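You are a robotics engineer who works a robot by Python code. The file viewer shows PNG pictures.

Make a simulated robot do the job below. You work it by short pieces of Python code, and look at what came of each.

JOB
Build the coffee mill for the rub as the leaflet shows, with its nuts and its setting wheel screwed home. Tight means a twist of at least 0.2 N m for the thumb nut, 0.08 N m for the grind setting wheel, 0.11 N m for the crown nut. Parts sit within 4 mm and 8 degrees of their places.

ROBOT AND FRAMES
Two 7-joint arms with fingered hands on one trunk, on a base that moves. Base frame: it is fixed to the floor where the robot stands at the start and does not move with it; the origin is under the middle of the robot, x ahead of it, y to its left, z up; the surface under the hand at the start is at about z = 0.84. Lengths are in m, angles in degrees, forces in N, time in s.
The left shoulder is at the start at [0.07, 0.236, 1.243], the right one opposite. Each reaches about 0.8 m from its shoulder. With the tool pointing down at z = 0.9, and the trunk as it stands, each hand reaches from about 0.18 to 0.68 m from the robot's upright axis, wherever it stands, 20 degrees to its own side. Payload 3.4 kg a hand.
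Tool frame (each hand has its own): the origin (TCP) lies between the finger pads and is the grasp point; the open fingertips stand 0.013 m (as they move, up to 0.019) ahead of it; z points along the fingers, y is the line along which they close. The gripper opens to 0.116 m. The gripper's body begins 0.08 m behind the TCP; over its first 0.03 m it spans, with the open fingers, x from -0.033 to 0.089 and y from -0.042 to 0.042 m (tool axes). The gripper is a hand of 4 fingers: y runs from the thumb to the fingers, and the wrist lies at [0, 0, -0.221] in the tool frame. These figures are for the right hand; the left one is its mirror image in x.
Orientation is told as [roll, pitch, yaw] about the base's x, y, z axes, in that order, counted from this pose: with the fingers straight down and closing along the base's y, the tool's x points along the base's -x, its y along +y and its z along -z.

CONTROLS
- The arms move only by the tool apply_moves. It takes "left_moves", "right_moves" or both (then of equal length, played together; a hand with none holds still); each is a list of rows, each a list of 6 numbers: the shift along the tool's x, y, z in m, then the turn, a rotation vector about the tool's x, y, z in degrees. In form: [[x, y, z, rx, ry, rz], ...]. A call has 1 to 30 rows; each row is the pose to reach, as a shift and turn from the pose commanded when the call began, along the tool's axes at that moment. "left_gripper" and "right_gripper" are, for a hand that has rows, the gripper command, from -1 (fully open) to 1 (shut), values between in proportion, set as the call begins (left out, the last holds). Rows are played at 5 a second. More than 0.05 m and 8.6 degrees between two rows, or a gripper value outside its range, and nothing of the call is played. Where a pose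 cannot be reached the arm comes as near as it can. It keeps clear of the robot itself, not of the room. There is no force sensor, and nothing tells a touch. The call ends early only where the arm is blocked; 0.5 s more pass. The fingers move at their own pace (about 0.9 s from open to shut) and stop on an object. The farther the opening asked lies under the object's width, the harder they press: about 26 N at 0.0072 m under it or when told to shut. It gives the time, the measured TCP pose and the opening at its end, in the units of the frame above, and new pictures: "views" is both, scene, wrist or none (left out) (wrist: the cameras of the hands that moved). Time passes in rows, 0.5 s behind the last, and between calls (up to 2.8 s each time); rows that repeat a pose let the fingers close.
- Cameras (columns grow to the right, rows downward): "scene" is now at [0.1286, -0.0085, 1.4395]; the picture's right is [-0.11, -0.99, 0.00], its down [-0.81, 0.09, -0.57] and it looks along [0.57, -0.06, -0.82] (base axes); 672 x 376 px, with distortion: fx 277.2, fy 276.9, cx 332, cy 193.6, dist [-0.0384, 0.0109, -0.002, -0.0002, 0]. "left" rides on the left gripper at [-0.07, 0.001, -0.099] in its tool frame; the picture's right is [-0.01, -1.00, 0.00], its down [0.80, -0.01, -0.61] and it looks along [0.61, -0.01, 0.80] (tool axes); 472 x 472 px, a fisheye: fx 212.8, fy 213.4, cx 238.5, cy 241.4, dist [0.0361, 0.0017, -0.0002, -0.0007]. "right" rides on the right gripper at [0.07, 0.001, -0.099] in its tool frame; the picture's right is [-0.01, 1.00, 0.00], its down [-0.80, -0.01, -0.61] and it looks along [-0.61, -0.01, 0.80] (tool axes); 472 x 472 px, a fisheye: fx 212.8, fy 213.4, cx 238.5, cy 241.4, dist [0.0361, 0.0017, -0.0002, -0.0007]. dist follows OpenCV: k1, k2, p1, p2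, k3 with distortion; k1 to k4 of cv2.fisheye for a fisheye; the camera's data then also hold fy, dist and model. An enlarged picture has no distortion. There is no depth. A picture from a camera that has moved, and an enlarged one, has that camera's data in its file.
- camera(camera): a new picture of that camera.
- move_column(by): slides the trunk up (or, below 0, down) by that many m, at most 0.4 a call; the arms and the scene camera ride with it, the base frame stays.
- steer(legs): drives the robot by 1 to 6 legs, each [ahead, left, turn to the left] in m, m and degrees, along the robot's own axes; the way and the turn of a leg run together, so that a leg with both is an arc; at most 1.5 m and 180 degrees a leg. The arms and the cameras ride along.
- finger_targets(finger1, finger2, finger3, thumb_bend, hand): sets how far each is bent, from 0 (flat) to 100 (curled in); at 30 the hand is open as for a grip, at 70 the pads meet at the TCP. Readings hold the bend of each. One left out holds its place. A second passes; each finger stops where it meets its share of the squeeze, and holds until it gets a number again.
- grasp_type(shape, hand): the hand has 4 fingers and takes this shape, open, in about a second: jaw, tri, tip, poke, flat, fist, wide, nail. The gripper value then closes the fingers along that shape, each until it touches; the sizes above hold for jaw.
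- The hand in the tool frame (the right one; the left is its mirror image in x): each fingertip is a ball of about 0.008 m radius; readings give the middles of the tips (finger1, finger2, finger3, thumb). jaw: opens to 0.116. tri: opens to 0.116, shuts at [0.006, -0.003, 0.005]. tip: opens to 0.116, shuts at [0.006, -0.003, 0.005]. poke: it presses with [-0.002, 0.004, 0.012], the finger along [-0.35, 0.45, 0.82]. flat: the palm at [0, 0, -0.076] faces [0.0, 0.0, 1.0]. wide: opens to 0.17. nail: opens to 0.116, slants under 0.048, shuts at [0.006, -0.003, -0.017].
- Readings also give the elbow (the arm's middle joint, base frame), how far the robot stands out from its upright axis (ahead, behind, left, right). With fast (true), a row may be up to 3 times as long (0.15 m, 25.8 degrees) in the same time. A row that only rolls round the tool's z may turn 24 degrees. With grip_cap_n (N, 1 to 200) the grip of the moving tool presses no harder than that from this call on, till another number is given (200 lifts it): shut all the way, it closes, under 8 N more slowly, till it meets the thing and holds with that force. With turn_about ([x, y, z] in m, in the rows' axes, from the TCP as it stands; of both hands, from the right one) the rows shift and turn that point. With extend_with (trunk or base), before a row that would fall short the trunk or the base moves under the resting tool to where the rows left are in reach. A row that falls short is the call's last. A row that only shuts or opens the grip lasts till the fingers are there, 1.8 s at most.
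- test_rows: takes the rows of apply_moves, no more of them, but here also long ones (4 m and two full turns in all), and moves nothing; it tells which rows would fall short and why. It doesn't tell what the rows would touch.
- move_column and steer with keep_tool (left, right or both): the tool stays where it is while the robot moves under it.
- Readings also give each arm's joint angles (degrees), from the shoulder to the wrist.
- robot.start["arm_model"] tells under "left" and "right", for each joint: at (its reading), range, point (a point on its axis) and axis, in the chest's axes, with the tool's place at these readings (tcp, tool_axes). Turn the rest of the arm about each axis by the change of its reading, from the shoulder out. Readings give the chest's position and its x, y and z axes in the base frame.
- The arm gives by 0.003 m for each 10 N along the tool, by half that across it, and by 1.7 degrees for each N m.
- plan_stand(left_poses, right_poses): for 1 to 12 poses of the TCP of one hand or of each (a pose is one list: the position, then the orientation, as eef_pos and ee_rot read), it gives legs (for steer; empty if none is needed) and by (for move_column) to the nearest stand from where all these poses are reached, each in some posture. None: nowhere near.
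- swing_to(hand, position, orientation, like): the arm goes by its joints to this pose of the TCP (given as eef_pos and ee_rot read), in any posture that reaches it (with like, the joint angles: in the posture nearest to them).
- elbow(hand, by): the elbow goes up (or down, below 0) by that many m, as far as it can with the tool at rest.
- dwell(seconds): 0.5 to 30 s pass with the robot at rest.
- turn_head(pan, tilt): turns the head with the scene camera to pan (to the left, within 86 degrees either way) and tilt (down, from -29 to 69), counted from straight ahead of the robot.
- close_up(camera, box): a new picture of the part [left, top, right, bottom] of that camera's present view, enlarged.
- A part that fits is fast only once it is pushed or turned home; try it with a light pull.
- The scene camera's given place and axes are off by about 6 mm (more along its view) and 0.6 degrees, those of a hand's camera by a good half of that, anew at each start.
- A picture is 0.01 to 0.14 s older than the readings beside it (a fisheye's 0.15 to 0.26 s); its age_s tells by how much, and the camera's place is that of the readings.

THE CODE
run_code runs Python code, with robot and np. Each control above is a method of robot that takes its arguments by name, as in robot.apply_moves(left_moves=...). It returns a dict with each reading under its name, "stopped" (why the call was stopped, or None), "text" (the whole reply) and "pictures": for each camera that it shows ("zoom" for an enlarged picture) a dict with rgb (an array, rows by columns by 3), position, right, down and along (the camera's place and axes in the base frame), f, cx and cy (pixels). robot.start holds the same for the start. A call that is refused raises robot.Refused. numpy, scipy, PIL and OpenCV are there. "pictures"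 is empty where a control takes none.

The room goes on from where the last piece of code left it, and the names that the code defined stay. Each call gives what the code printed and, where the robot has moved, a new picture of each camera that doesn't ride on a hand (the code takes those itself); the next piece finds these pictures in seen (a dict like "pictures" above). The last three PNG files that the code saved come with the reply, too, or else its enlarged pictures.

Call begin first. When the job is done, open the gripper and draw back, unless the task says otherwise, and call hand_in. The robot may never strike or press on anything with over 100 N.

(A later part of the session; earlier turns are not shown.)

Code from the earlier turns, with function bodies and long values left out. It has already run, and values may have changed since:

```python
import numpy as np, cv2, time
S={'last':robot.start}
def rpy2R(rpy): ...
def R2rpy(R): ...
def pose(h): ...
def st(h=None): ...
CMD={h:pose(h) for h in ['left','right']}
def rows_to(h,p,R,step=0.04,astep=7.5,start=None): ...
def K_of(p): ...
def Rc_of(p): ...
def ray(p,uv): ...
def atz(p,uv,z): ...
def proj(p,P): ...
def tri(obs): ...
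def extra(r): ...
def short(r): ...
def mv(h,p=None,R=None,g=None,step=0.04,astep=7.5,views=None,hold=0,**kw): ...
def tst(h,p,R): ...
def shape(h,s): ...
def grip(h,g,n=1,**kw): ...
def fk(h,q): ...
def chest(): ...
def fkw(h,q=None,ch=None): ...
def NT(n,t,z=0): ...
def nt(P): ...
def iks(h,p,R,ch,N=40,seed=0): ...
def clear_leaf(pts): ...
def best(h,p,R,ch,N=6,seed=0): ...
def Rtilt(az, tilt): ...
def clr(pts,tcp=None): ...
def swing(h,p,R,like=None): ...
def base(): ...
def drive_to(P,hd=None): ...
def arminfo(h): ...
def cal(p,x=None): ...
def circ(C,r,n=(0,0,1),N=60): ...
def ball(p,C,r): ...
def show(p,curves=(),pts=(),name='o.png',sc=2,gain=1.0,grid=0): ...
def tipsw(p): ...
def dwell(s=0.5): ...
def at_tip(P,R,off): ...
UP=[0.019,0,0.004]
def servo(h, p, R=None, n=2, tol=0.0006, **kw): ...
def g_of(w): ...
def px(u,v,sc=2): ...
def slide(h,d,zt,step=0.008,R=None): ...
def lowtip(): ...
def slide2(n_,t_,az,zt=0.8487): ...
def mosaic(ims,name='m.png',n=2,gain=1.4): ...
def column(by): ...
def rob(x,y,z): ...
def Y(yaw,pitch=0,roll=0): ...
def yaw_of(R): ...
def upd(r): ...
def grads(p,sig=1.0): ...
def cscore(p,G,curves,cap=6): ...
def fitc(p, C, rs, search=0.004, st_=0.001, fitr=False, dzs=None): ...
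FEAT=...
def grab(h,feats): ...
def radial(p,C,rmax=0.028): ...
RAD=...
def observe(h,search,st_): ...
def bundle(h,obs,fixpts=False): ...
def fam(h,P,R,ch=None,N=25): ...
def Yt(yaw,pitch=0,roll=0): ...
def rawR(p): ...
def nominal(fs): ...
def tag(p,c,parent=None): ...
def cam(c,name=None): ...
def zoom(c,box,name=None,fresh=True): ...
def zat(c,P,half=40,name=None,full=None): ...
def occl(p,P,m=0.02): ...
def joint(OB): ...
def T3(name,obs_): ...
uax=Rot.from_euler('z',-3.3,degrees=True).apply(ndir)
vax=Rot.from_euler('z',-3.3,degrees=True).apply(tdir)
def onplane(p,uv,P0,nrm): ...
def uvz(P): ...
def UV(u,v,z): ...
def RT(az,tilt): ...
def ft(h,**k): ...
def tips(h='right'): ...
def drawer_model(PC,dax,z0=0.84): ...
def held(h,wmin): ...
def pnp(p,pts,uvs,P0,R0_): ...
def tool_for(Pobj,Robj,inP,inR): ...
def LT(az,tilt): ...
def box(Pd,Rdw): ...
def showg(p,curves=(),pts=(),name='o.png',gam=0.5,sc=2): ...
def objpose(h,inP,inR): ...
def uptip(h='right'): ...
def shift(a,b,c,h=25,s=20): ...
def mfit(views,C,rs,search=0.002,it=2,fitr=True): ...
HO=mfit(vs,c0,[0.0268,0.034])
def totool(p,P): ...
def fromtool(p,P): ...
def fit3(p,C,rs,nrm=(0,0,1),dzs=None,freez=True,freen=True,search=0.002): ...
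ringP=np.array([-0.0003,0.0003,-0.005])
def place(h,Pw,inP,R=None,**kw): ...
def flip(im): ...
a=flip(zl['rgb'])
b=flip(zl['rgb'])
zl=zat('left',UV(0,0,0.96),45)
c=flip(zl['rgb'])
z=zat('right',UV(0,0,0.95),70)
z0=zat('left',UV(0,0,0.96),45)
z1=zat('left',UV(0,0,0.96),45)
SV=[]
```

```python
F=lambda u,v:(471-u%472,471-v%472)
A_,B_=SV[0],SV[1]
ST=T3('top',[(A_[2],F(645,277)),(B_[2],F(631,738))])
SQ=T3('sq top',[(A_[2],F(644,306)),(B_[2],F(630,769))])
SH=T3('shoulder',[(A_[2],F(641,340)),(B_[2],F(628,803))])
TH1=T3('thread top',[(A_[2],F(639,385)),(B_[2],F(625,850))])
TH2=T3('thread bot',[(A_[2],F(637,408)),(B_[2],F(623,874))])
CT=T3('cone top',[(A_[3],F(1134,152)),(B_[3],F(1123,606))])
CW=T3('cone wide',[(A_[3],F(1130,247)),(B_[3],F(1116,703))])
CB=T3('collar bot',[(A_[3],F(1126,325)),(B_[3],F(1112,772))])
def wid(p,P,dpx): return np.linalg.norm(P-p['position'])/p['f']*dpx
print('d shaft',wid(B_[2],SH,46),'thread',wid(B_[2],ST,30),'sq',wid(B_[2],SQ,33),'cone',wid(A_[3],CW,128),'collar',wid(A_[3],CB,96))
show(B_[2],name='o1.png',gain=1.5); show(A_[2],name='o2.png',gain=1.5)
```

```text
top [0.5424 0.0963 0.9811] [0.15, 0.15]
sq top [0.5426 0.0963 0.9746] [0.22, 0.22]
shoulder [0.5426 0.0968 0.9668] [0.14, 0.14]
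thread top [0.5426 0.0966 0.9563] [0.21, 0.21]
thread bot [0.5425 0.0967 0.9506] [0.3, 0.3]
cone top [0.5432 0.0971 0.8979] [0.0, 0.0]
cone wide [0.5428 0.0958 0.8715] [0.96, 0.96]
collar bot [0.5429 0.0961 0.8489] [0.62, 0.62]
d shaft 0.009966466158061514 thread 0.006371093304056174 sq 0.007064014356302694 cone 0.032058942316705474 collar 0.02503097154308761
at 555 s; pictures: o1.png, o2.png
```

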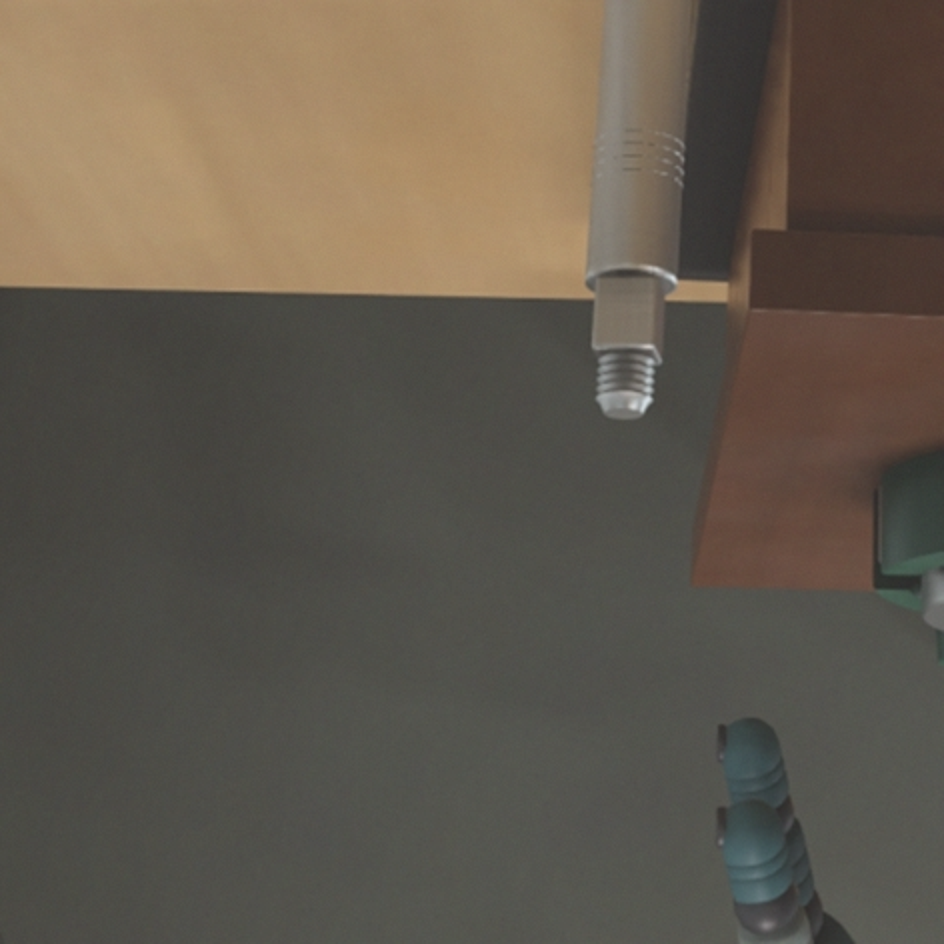

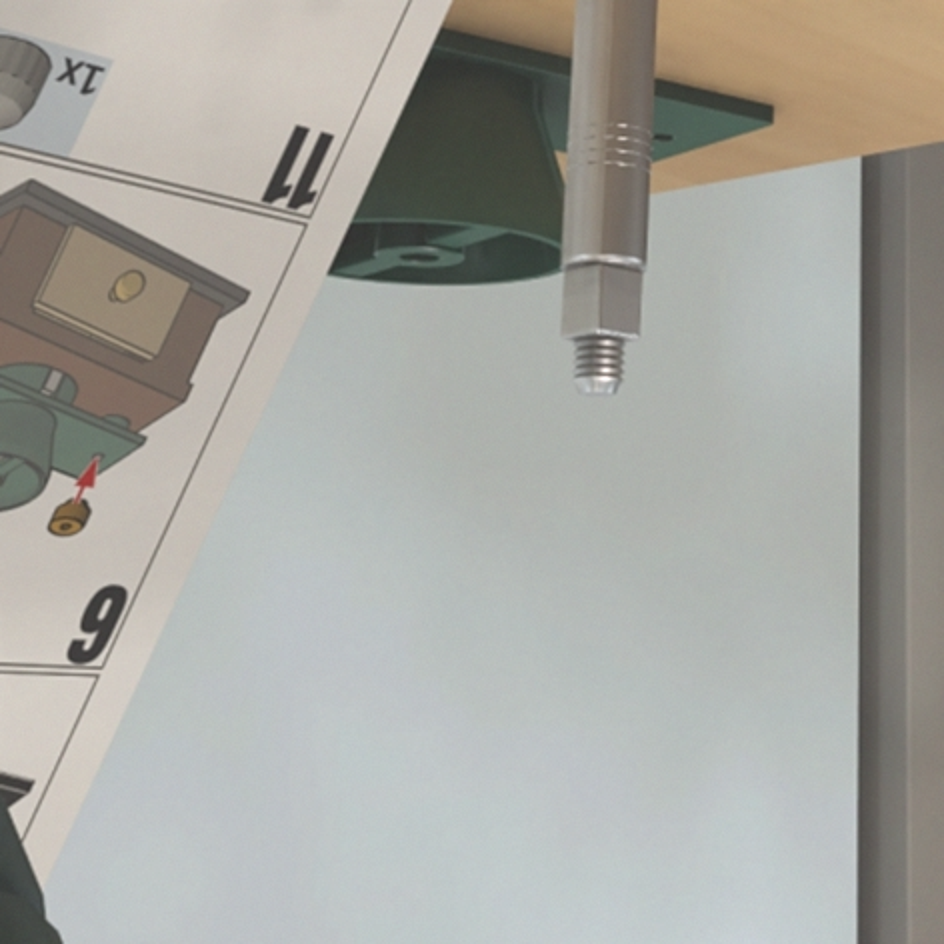

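```python
def azof(d): d=nt(np.array([d[0],d[1],0.])); return np.degrees(np.arctan2(d[1],d[0]))
aA=azof(A_[2]['position']-SQ); aB=azof(B_[2]['position']-SQ); print(aA,aB)
# normal of the wider face: turned toward the observer's right = counter-clockwise seen from above
print((aA+np.degrees(np.arctan2(30,47)))%90,(aB+np.degrees(np.arctan2(12,60)))%90)
SX=(ST+SQ+SH+TH1+TH2)/5
mv('right',NT(0.48,0.0,1.04),Y(95)); mv('right',NT(0.50,0.06,1.04),Y(186),g=g_of(0.04))
Rs=RT(6,0); Ts=at_tip([SX[0],SX[1],1.005],Rs,UP); mv('right',Ts,Rs,step=0.02); print(servo('right',Ts))
z=zat('right',ST,40); show(z,[circ(SH,0.005),circ(ST,0.002)],name='o1.png',gain=1.3)
```

```text
-132.84818837629453 -93.25923621346598
79.70181511589887 8.050696260554233
[0.001  0.0005 0.    ]
at 564 s; pictures: scene, o1.png
```

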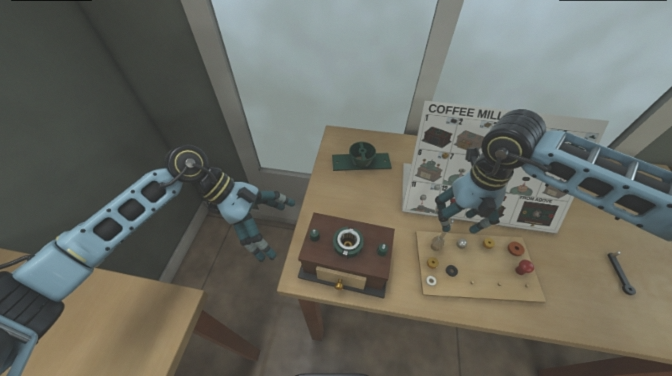

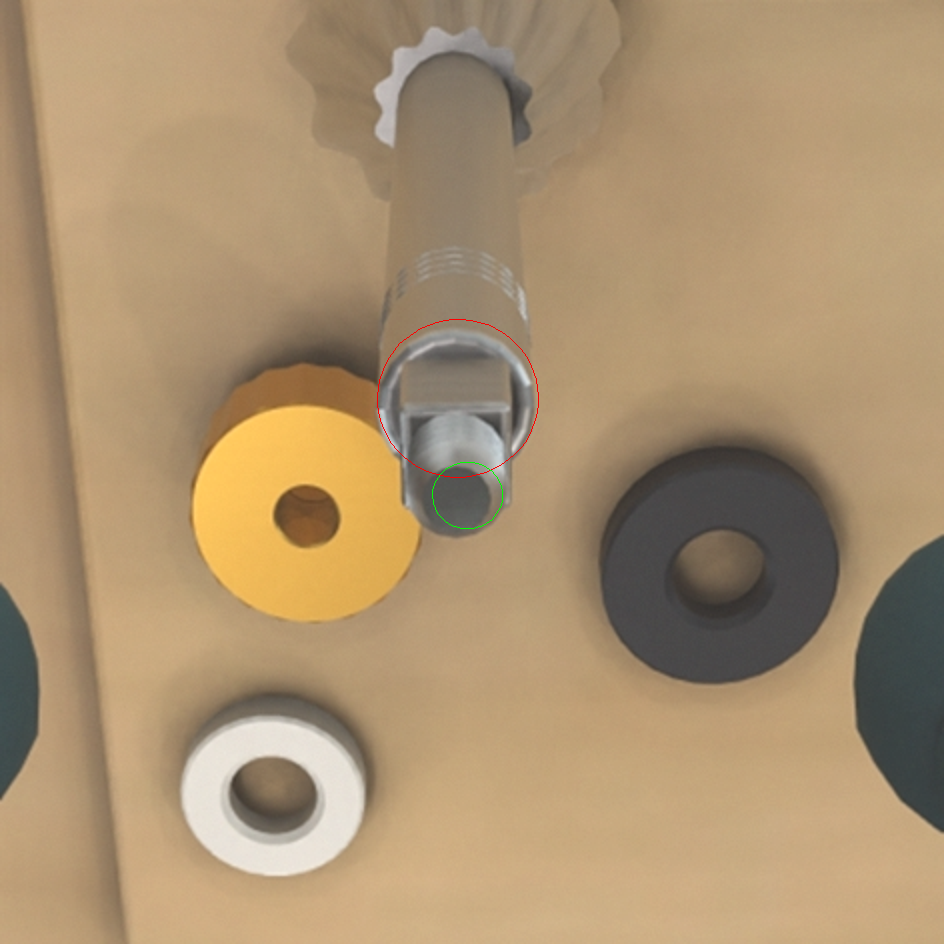

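```python
c=atz(z,px(461,498),ST[2]); print((c-ST)*1000); SX[:2]=(SX[:2]+c[:2])/2
Ts=at_tip([SX[0],SX[1],0.958],Rs,UP); mv('right',CMD['right'][0]+(Ts-pose('right')[0]),step=0.01); print(servo('right',Ts))
za=zoom('right',[178,135,298,255]); print(totool(za,atz(za,proj(za,ST),ST[2])))
grip('right',1,5,grip_cap_n=200); dwell(); tips()
zb=zoom('right',[178,135,298,255])
mv('right',CMD['right'][0]+[0,0,0.008],step=0.002); mv('right',CMD['right'][0]+[0,0,0.022],step=0.004); dwell(); tips()
zc=zoom('right',[178,135,298,255]); mosaic([za['rgb'],zb['rgb'],zc['rgb']],n=3)
zat('scene',SX+[0,0,-0.03],35,'s.png')
```

```text
[-0.0263  0.3975  0.    ]
[-0.0008  0.0003  0.0001]
[ 0.02    0.0011 -0.0191]
right w 0.0019 [68.0, 72.0, 72.0, 73.0] [[0.0187, 0.0113, 0.0047], [-0.0187, 0.0058, 0.0028], [-0.0192, -0.0051, 0.0023], [0.0183, -0.0074, 0.0038]]
right w 0.0015 [69.0, 72.0, 72.0, 72.0] [[0.0194, 0.01, 0.0044], [-0.0187, 0.0058, 0.0028], [-0.0192, -0.0051, 0.0023], [0.0183, -0.0074, 0.0038]]
at 575 s; pictures: scene, m.png, s.png
```

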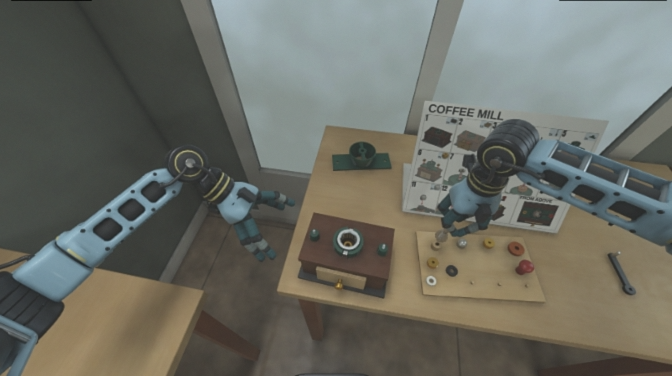

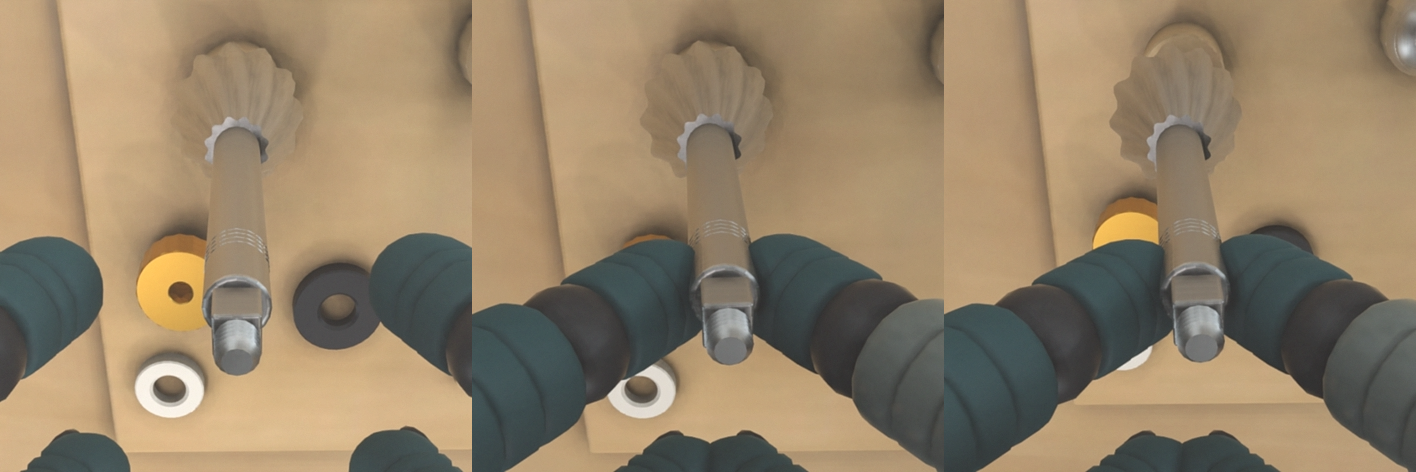

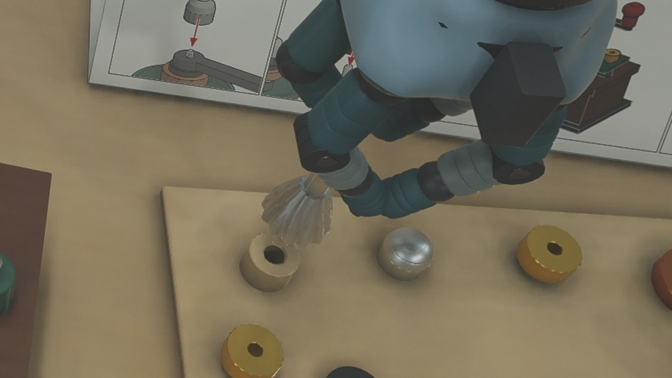

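```python
def pairw(h='right'):
    t=np.array(S['last'][h+'_fingertips']); return t[0,1]-t[3,1]-0.016
mv('right',CMD['right'][0]+[0,0,0.10],step=0.01); print(pairw())
Rs2=RT(-3.4,0)
mv('right',at_tip(UV(0,0,1.085),Rs2,UP),Rs2,step=0.012,astep=3); dwell(); print(pairw(),S['last']['right_joint angles'])
print(servo('right',at_tip(UV(0,0,1.085),Rs2,UP)))
f=cam('left'); zl=zat('left',UV(0,0,1.02),85,None,f); show(zl,[np.array([UV(0,0,0.92),UV(0,0,1.12)])],name='o1.png',gain=1.4)
zr=zoom('right',[178,135,298,255]); show(zr,[np.array([UV(0,0,0.926),UV(0,0,1.108)]),circ(UV(0,0,0.955),0.0244)],name='o2.png',gain=1.3)
```

```text
-0.0071
-0.0071 [80.0, 24.9, -76.8, 106.9, -96.2, 101.1, 4.0]
[-0.0012  0.0009  0.0005]
at 587 s; pictures: scene, o1.png, o2.png
```

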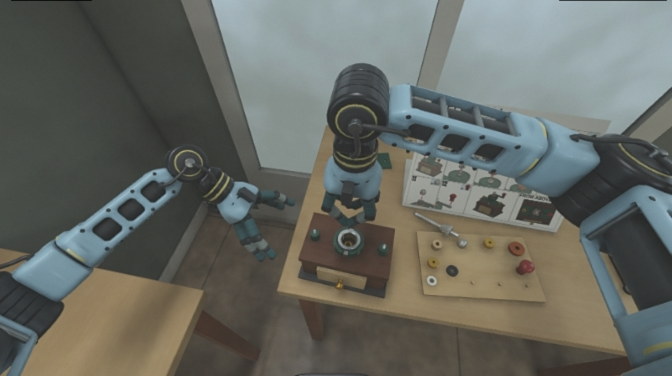

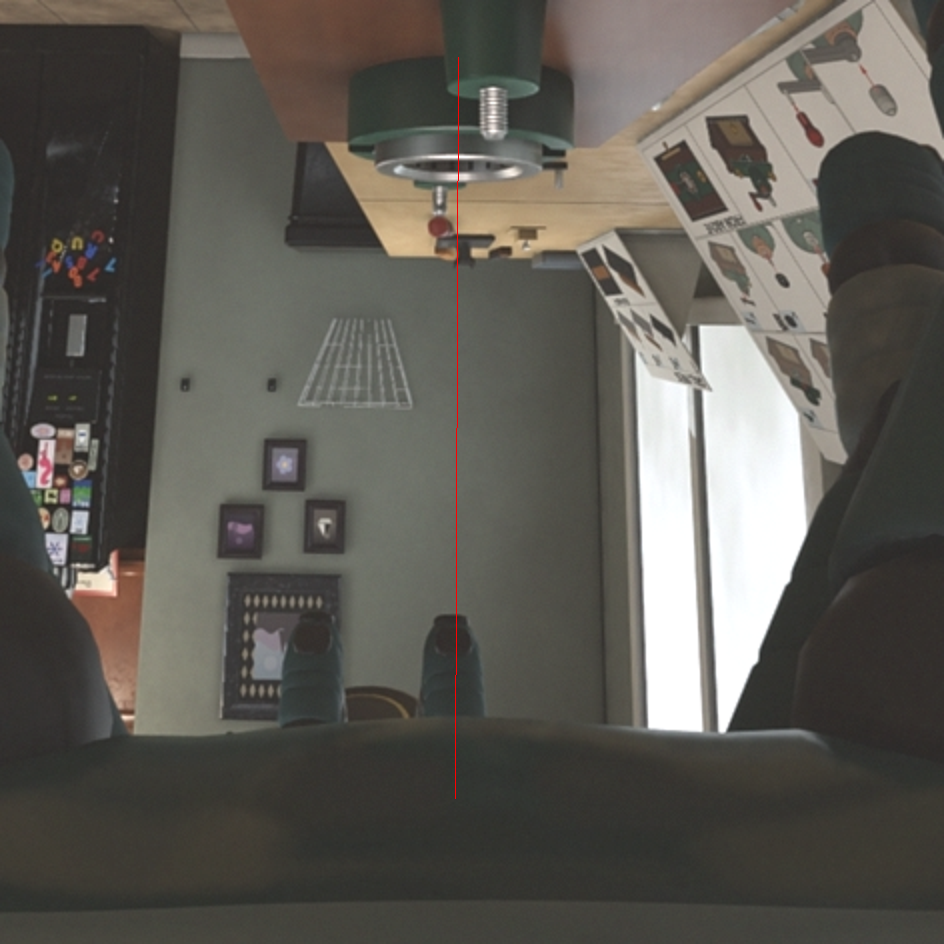

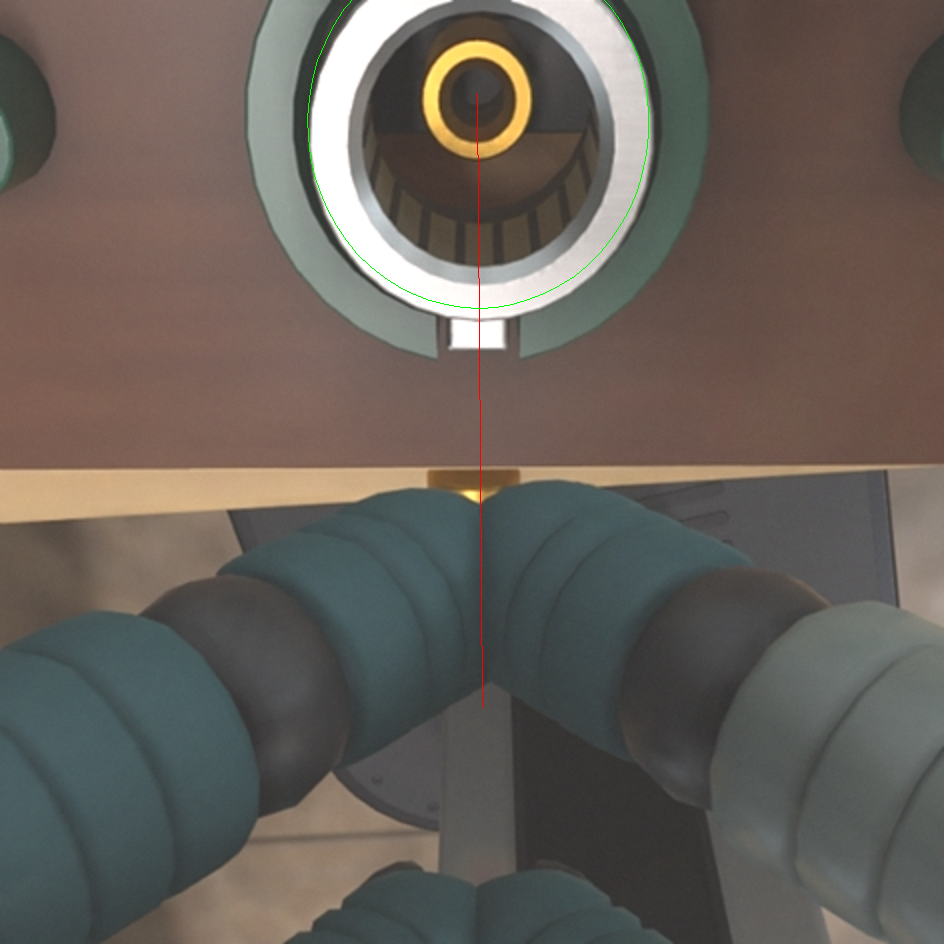

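```python
grip('right',g_of(0.06),2)
mv('right',NT(0.50,0.10,1.0),Y(150)); dwell(0.7)
f=cam('right'); Q1=zat('right',NT(0.59,0.08,0.85),90,None,f); show(Q1,name='o1.png',gain=1.3)
mv('right',NT(0.54,0.10,0.98),Y(80)); dwell(0.7)
f=cam('right'); Q2=zat('right',NT(0.59,0.08,0.85),90,None,f); show(Q2,[circ(FEAT[k][0],RAD[k][1]) for k in ['nutA','nutB','black','white']],name='o2.png',gain=1.3)
```

```text
at 595 s; pictures: scene, o1.png, o2.png
```

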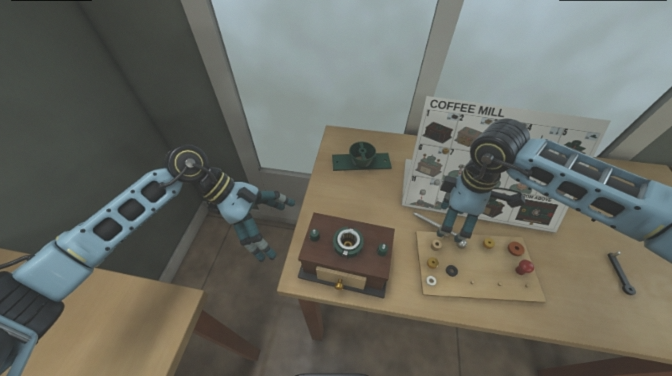

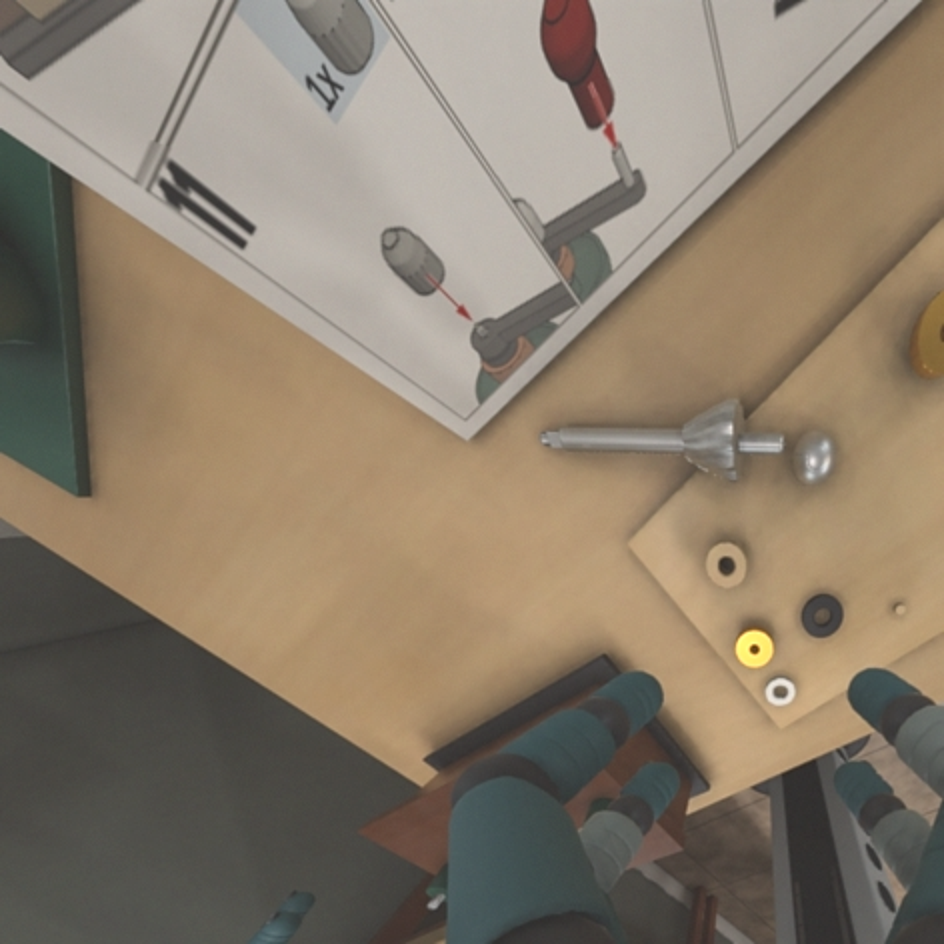

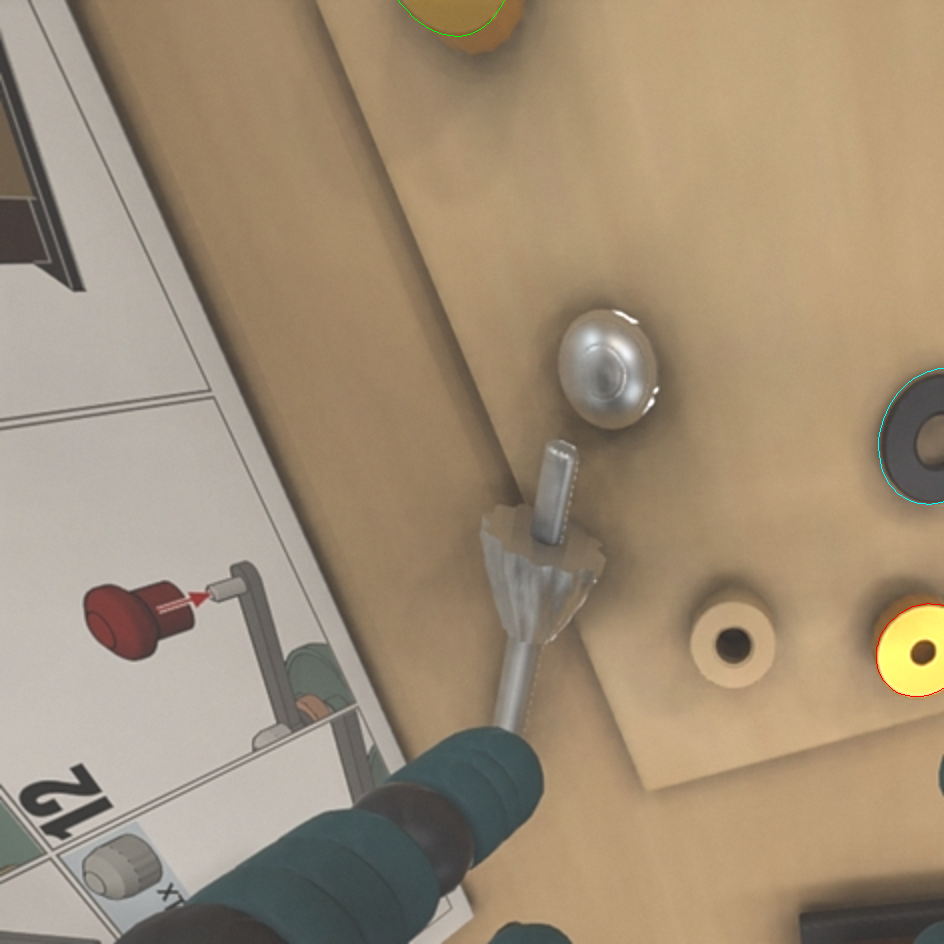

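```python
e0=T3('stub end',[(Q1,px(782,443)),(Q2,px(562,450))])
e1=T3('cone base',[(Q1,px(738,441)),(Q2,px(546,541))])
e2=T3('cone top',[(Q1,px(683,441)),(Q2,px(526,640))])
e3=atz(Q1,px(541,438),0.8432); print(nt(e3),np.linalg.norm(e3-e0),np.linalg.norm(e1-e0),np.linalg.norm(e2-e1))
ax=(e3-e0)/np.linalg.norm(e3-e0); print(azof(ax),np.degrees(np.arcsin(ax[2])))
print('leaf corner',nt(atz(Q1,px(470,440),0.843)),nt(atz(Q2,px(472,917),0.843)))
CN=T3('crown top',[(Q1,px(818,462)),(Q2,px(607,372))])
print('tray corner',T3('tray',[(Q1,px(629,543)),(Q2,px(647,790))]))
SK=T3('socket',[(Q1,px(726,565)),(Q2,px(733,645))])
mv('right',NT(0.47,0.15,1.04),Y(90)); 
ims=[]
for sh,w in [('jaw',0.025),('nail',0.03),('nail',0.006)]:
    shape('right',sh); grip('right',g_of(w),3); dwell(0.7); tips()
    P_,R_=pose('right'); zz=zat('left',P_+[0,0,0.03],55)
    g=[np.array([P_+R_@[0.019,y,z_] for y in (-0.08,0.08)]) for z_ in (0.01,0,-0.02,-0.04,-0.06)]+[np.array([P_+R_@[0.019,y,z_] for z_ in (-0.08,0.02)]) for y in (0,0.02,0.04,0.06)]
    ims.append(flip(show(zz,g,name=None,sc=1,gain=1.6)))
mosaic(ims,n=3,gain=1)
```

```text
stub end [0.5738 0.0434 0.8681] [0.02, 0.02]
cone base [0.5855 0.0619 0.8643] [0.42, 0.42]
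cone top [0.5998 0.0855 0.8628] [0.21, 0.21]
[0.643  0.1527 0.8432] 0.13179206128291535 0.022262927994580416 0.027681135098410397
57.62771414936599 -10.901243402914265
leaf corner [0.6622 0.1866 0.843 ] [0.6648 0.1887 0.843 ]
crown top [0.5584 0.031  0.8695] [0.34, 0.34]
tray [0.5814 0.1433 0.851 ] [0.14, 0.14]
tray corner [ 0.594  -0.0752  0.851 ]
socket [0.5428 0.0972 0.8644] [0.01, 0.01]
right w 0.0243 [62.0, 61.0, 61.0, 61.0] [[0.0192, 0.0198, 0.0046], [-0.0193, 0.0198, 0.0051], [-0.0191, -0.0207, 0.004], [0.0176, -0.0203, 0.0051]]
right w 0.0294 [64.0, 64.0, 63.0, 48.0] [[0.0192, 0.0228, -0.0178], [-0.0188, 0.0233, -0.0179], [-0.0191, -0.0233, -0.017], [0.0199, -0.023, -0.0174]]
right w 0.0058 [73.0, 73.0, 73.0, 48.0] [[0.0186, 0.0109, -0.0163], [-0.0191, 0.0109, -0.0168], [-0.0189, -0.0104, -0.017], [0.0185, -0.0113, -0.0168]]
at 608 s; pictures: scene, m.png
```

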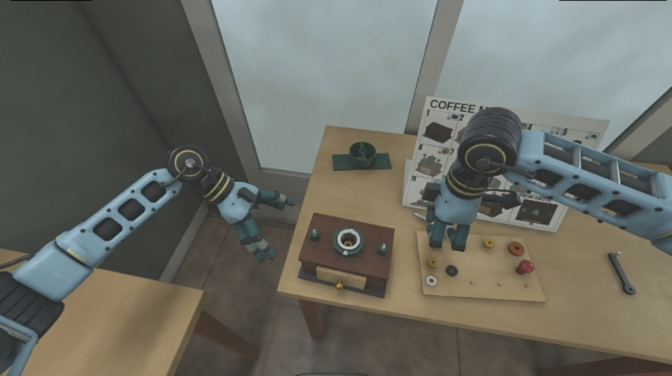

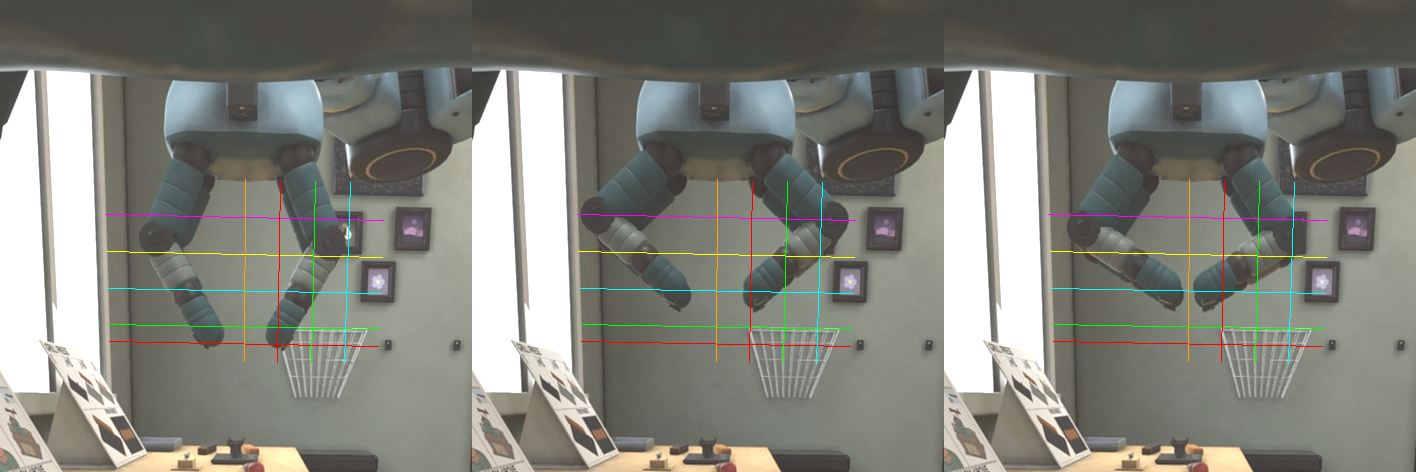

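```python
mv('right',NT(0.47,0.30,1.02),Y(88)); 
ims=[]
for sh,w in [('nail',0.006),('nail',0.024),('jaw',0.012)]:
    shape('right',sh); grip('right',g_of(w),3); dwell(0.7); tips()
    P_,R_=pose('right'); tp=np.array(S['last']['right_fingertips'])
    zz=zat('left',P_+R_@[-0.019,0,tp[1,2]],22)
    g=[circ(P_+R_@t_,0.008,R_[:,0]) for t_ in tp[1:3]]+[np.array([P_+R_@[-0.019,y,tp[1,2]+0.008] for y in (-0.03,0.03)])]
    ims.append(flip(show(zz,g,name=None,sc=1,gain=2.0)))
mosaic(ims,n=3,gain=1)
```

```text
right w 0.0066 [73.0, 73.0, 73.0, 48.0] [[0.0196, 0.0114, -0.0164], [-0.0189, 0.0112, -0.0171], [-0.0195, -0.0113, -0.0177], [0.019, -0.0113, -0.018]]
right w 0.024 [67.0, 67.0, 67.0, 48.0] [[0.019, 0.02, -0.0179], [-0.0188, 0.0183, -0.0179], [-0.019, -0.0192, -0.0178], [0.0192, -0.0199, -0.0174]]
right w 0.0121 [66.0, 66.0, 66.0, 66.0] [[0.0196, 0.0143, 0.0041], [-0.0188, 0.013, 0.0047], [-0.0197, -0.0139, 0.0039], [0.0189, -0.0144, 0.0051]]
at 622 s; pictures: scene, m.png
```

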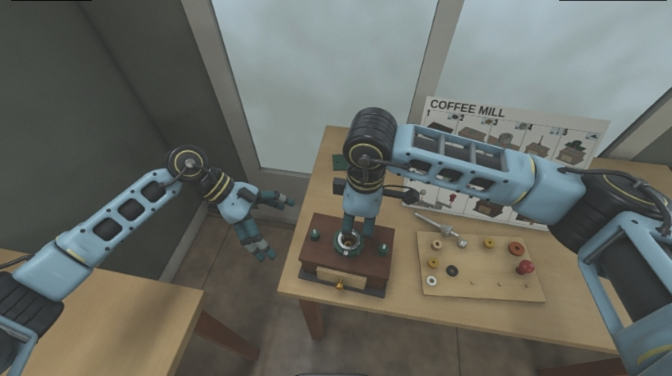

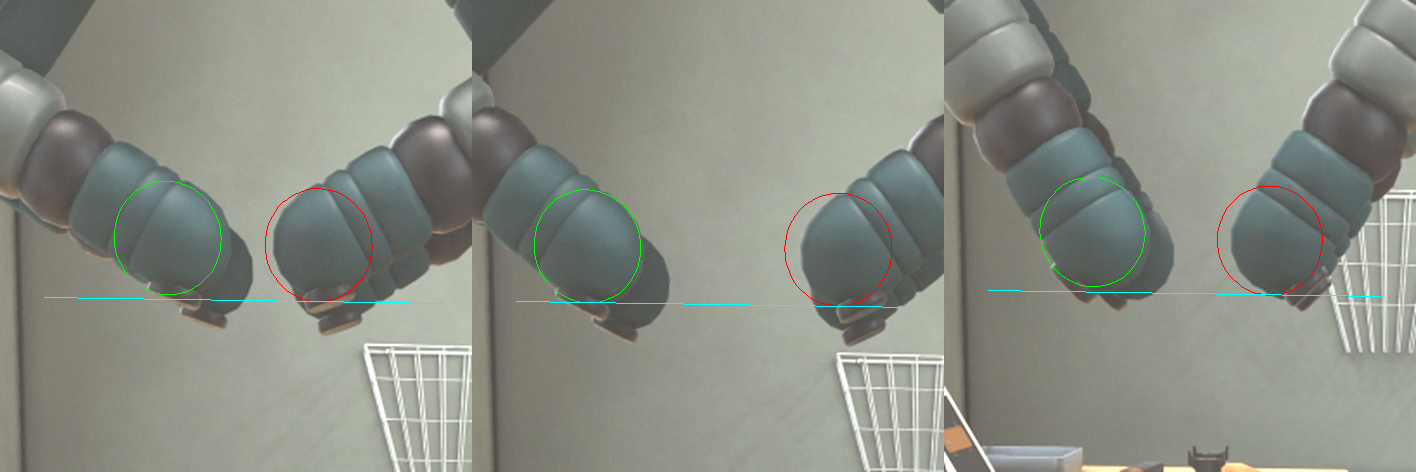

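```python
mv('right',NT(0.48,0.20,1.05),Y(170)); mv('right',NT(0.47,0.15,1.05),Y(237))
mv('left',NT(0.42,0.56,1.06),Y(80)); mv('left',NT(0.33,0.58,1.08),Y(70))
drive_to(NT(0.05,0.20),-1); drive_to(NT(0.12,0.20)); column(-0.03)
shape('right','jaw'); grip('right',g_of(0.042),2)
ax=(e3-e1)/np.linalg.norm(e3-e1)
Rj=RT(57.6,-6); Gj=e1+ax*0.024; Gj[2]=0.862; Tj=at_tip(Gj,Rj,[0,0,0.0045])
mv('right',NT(0.56,0.07,0.98),Rj); mv('right',Tj+[0,0,0.04],Rj,step=0.02); print(servo('right',Tj+[0,0,0.04])); arminfo('right')
z=zat('right',Gj,70); show(z,[np.array([e0,e3])]+[ball(z,c-[0,0,0.04],0.008) for c in tipsw(z)],name='o1.png',gain=1.3)
print([nt(c-[0,0,0.04]) for c in tipsw(z)])
```

```text
base [0.1182, 0.1641, -1.0] [0.0513 0.1956 0.    ] None {}
base [0.1875, 0.1448, -0.9] [0.1229 0.2025 0.    ] None {}
[ 0.0002 -0.0005  0.0014]
tcp [0.5987 0.0817 0.9079] wrist [0.6093 0.1006 1.1294] elbow [ 0.4788 -0.1635  1.2076] clr 0.175 [65.1, 62.6, -86.3, 109.8, -106.0, 82.3, -78.8]
[array([0.6336, 0.0832, 0.8603]), array([0.6122, 0.0513, 0.8641]), array([0.5631, 0.0811, 0.8641]), array([0.5845, 0.1135, 0.8609])]
at 645 s; pictures: scene, o1.png
```

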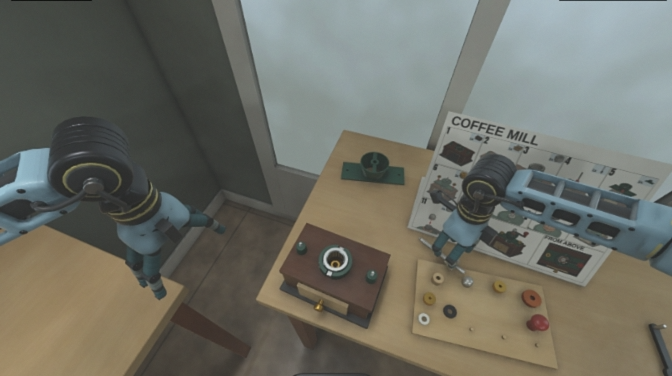

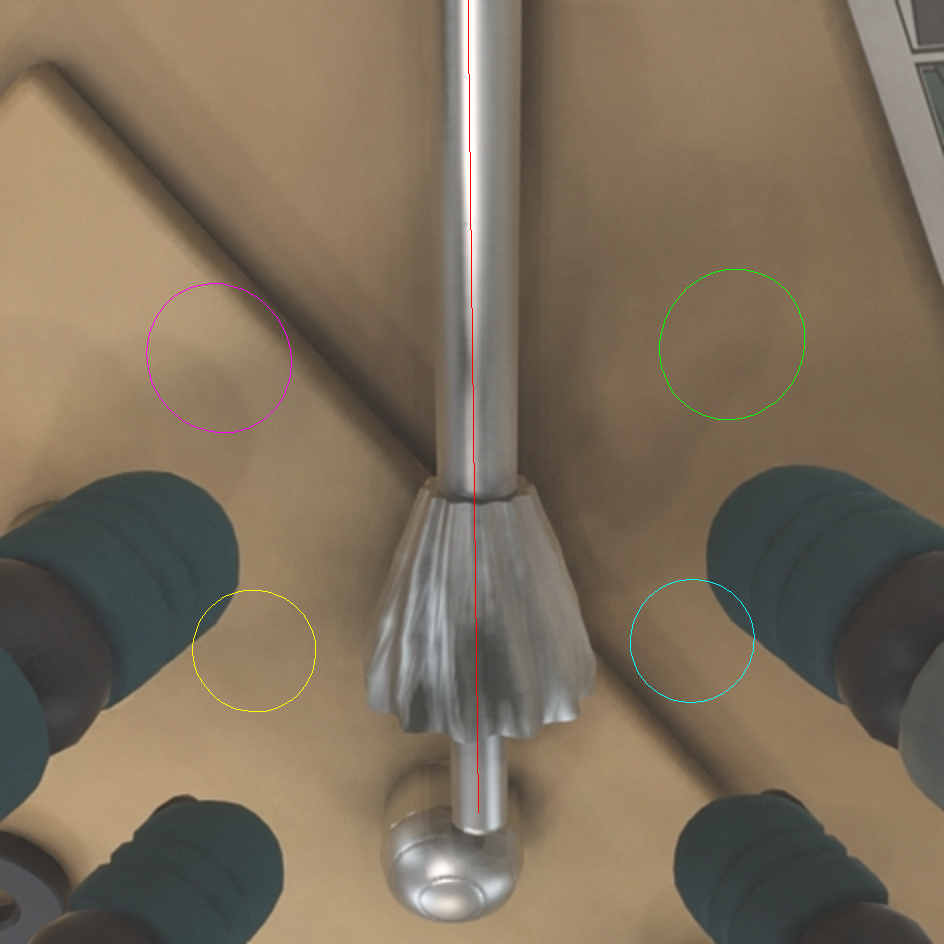

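```python
mv('right',CMD['right'][0]-[0,0,0.041]+0.0008*CMD['right'][1][:,1],step=0.008); dwell(); print(pose('right')[0]-Tj)
grip('right',1,9,grip_cap_n=8); dwell(); tips()
BX=[168,120,308,260]
ims=[zoom('right',BX)['rgb']]
mv('right',CMD['right'][0]+[0,0,0.006],step=0.003); dwell(); tips(); ims.append(zoom('right',BX)['rgb'])
dwell(8); tips(); ims.append(zoom('right',BX)['rgb']); mosaic(ims,n=3)
```

```text
[ 0.0015  0.0002 -0.0001]
right w 0.0109 [69.0, 63.0, 61.0, 69.0] [[0.0192, 0.0094, 0.0037], [-0.0186, 0.0192, 0.0051], [-0.0197, -0.0221, 0.005], [0.0196, -0.0086, 0.0043]]
right w 0.0095 [71.0, 63.0, 61.0, 71.0] [[0.019, 0.0052, 0.0032], [-0.0188, 0.0195, 0.0042], [-0.0197, -0.0221, 0.005], [0.0188, -0.0067, 0.0036]]
right w 0.0067 [72.0, 67.0, 65.0, 72.0] [[0.0189, 0.0052, 0.0028], [-0.0195, 0.0134, 0.0027], [-0.0194, -0.0161, 0.0035], [0.0184, -0.0051, 0.0035]]
at 660 s; pictures: scene, m.png
```

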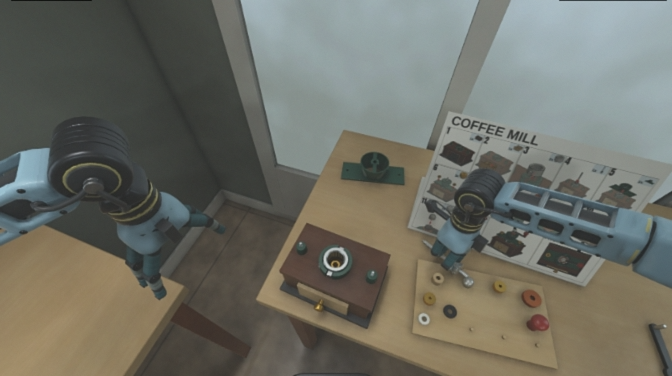

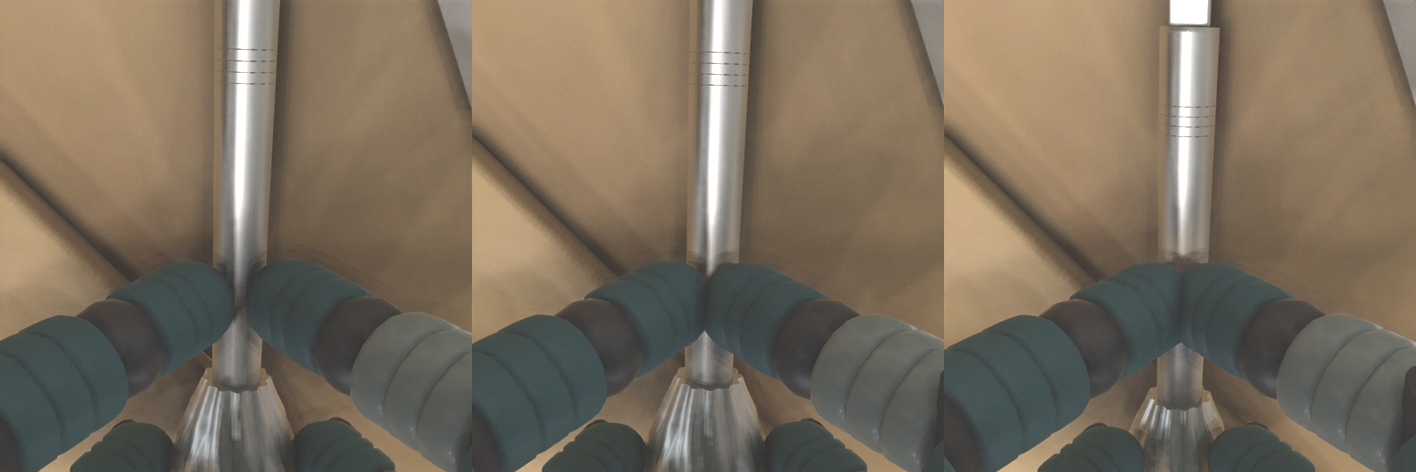

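```python
grip('right',g_of(0.042),3); mv('right',CMD['right'][0]+[0,0,0.04],step=0.01); dwell(0.7)
Q1=zat('right',Gj,75); show(Q1,[np.array([e0,e3]),circ(CN,0.003)],name='o1.png',gain=1.3)
mv('right',NT(0.52,0.13,0.96),RT(110,-15)); dwell(0.7)
Q2=zat('right',Gj+0.01*ax,70); show(Q2,[np.array([e0,e3]),circ(CN,0.003)],name='o2.png',gain=1.3)
```

```text
at 669 s; pictures: scene, o1.png, o2.png
```

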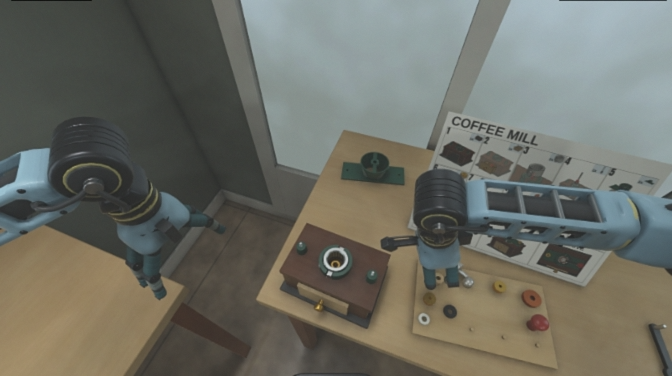

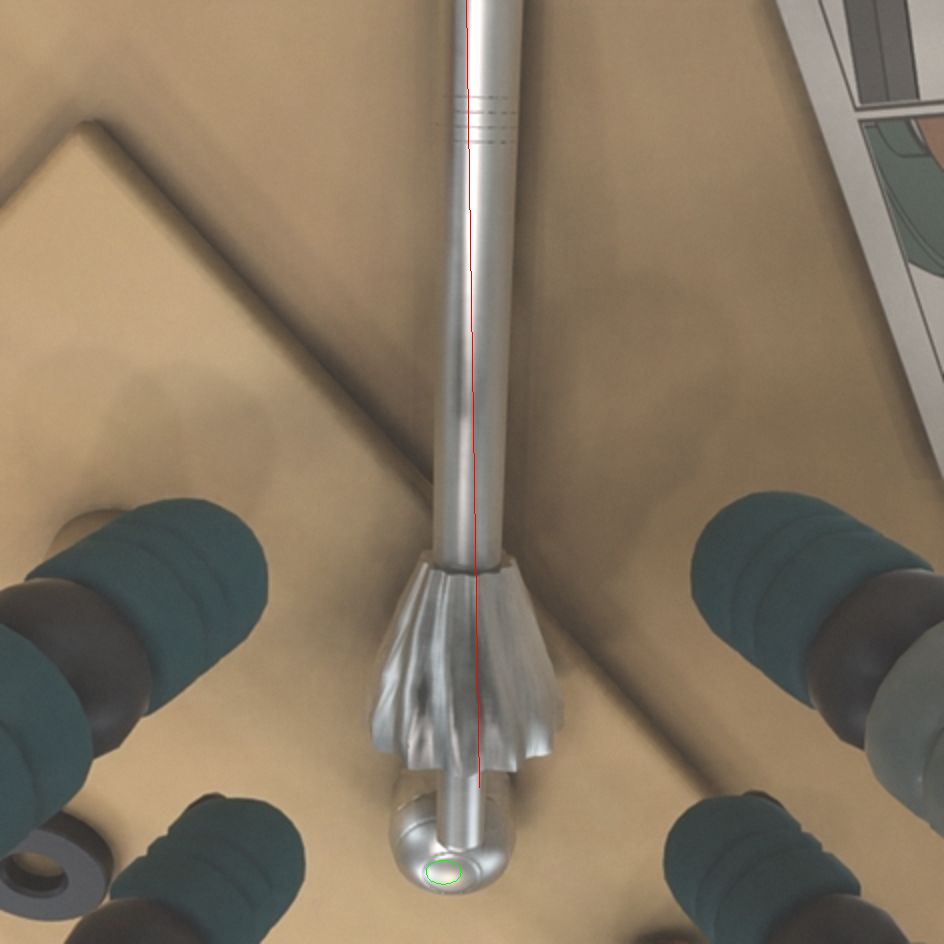

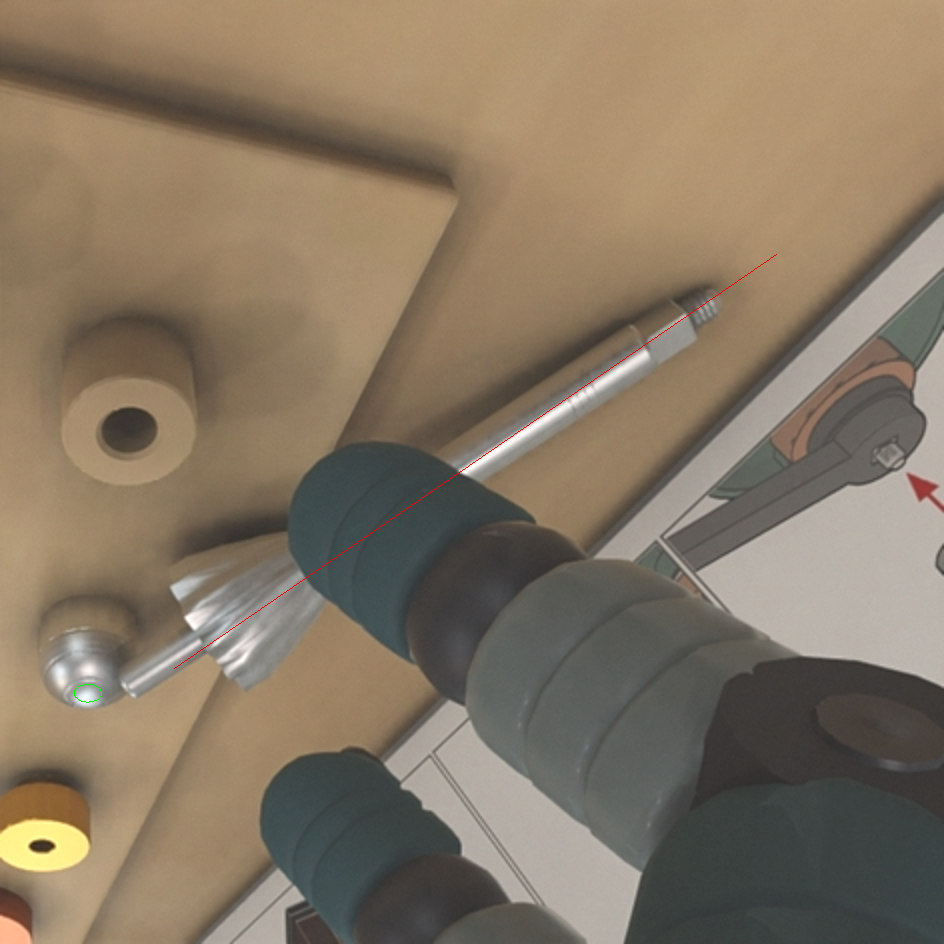

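```python
e0=T3('stub end',[(Q1,px(462,848)),(Q2,px(128,690))])
eT=T3('thread',[(Q1,px(484,120)),(Q2,px(580,396))])
e3=atz(Q2,px(718,297),0.8432); print(nt(e3),np.linalg.norm(e3-e0))
ax=(e3-e0)/np.linalg.norm(e3-e0); azs=azof(ax); print(azs,np.degrees(np.arcsin(ax[2])))
e1=e3-ax*0.112; print('cone base',nt(e1))
print('leaflet edge',nt(atz(Q2,px(944,205),0.84)),nt(atz(Q2,px(300,835),0.84)))
axh=ax*[1,1,0]; axh/=np.linalg.norm(axh)
Rj=RT(azs,0); Gj=e1+axh*(0.019-0.0095); Gj[2]=0.8595; Tj=at_tip(Gj,Rj,[0,0,0.0045])
mv('right',Tj+[0,0,0.06],Rj,step=0.02,g=g_of(0.028)); mv('right',Tj+[0,0,0.03],Rj,step=0.02); print(servo('right',Tj+[0,0,0.03]))
z=zat('right',Gj,70); show(z,[np.array([e0,e3]),circ(e1,0.016,ax)]+[ball(z,c-[0,0,0.03],0.008) for c in tipsw(z)],name='o1.png',gain=1.3)
print([nt(c-[0,0,0.03]) for c in tipsw(z)])
```

```text
stub end [0.5656 0.0362 0.8712] [0.34, 0.34]
thread [0.6247 0.1204 0.8498] [0.09, 0.09]
[0.6394 0.1428 0.8432] 0.1325908920685476
55.31359575031906 -12.176550549376648
cone base [0.5771 0.0528 0.8668]
leaflet edge [0.6658 0.1681 0.84  ] [ 0.6538 -0.0447  0.84  ]
[-0.0003 -0.0008 -0.0006]
[array([0.61  , 0.0634, 0.8582]), array([0.5891, 0.0325, 0.8578]), array([0.5528, 0.0568, 0.8576]), array([0.5742, 0.0886, 0.8584])]
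at 675 s; pictures: scene, o1.png
```

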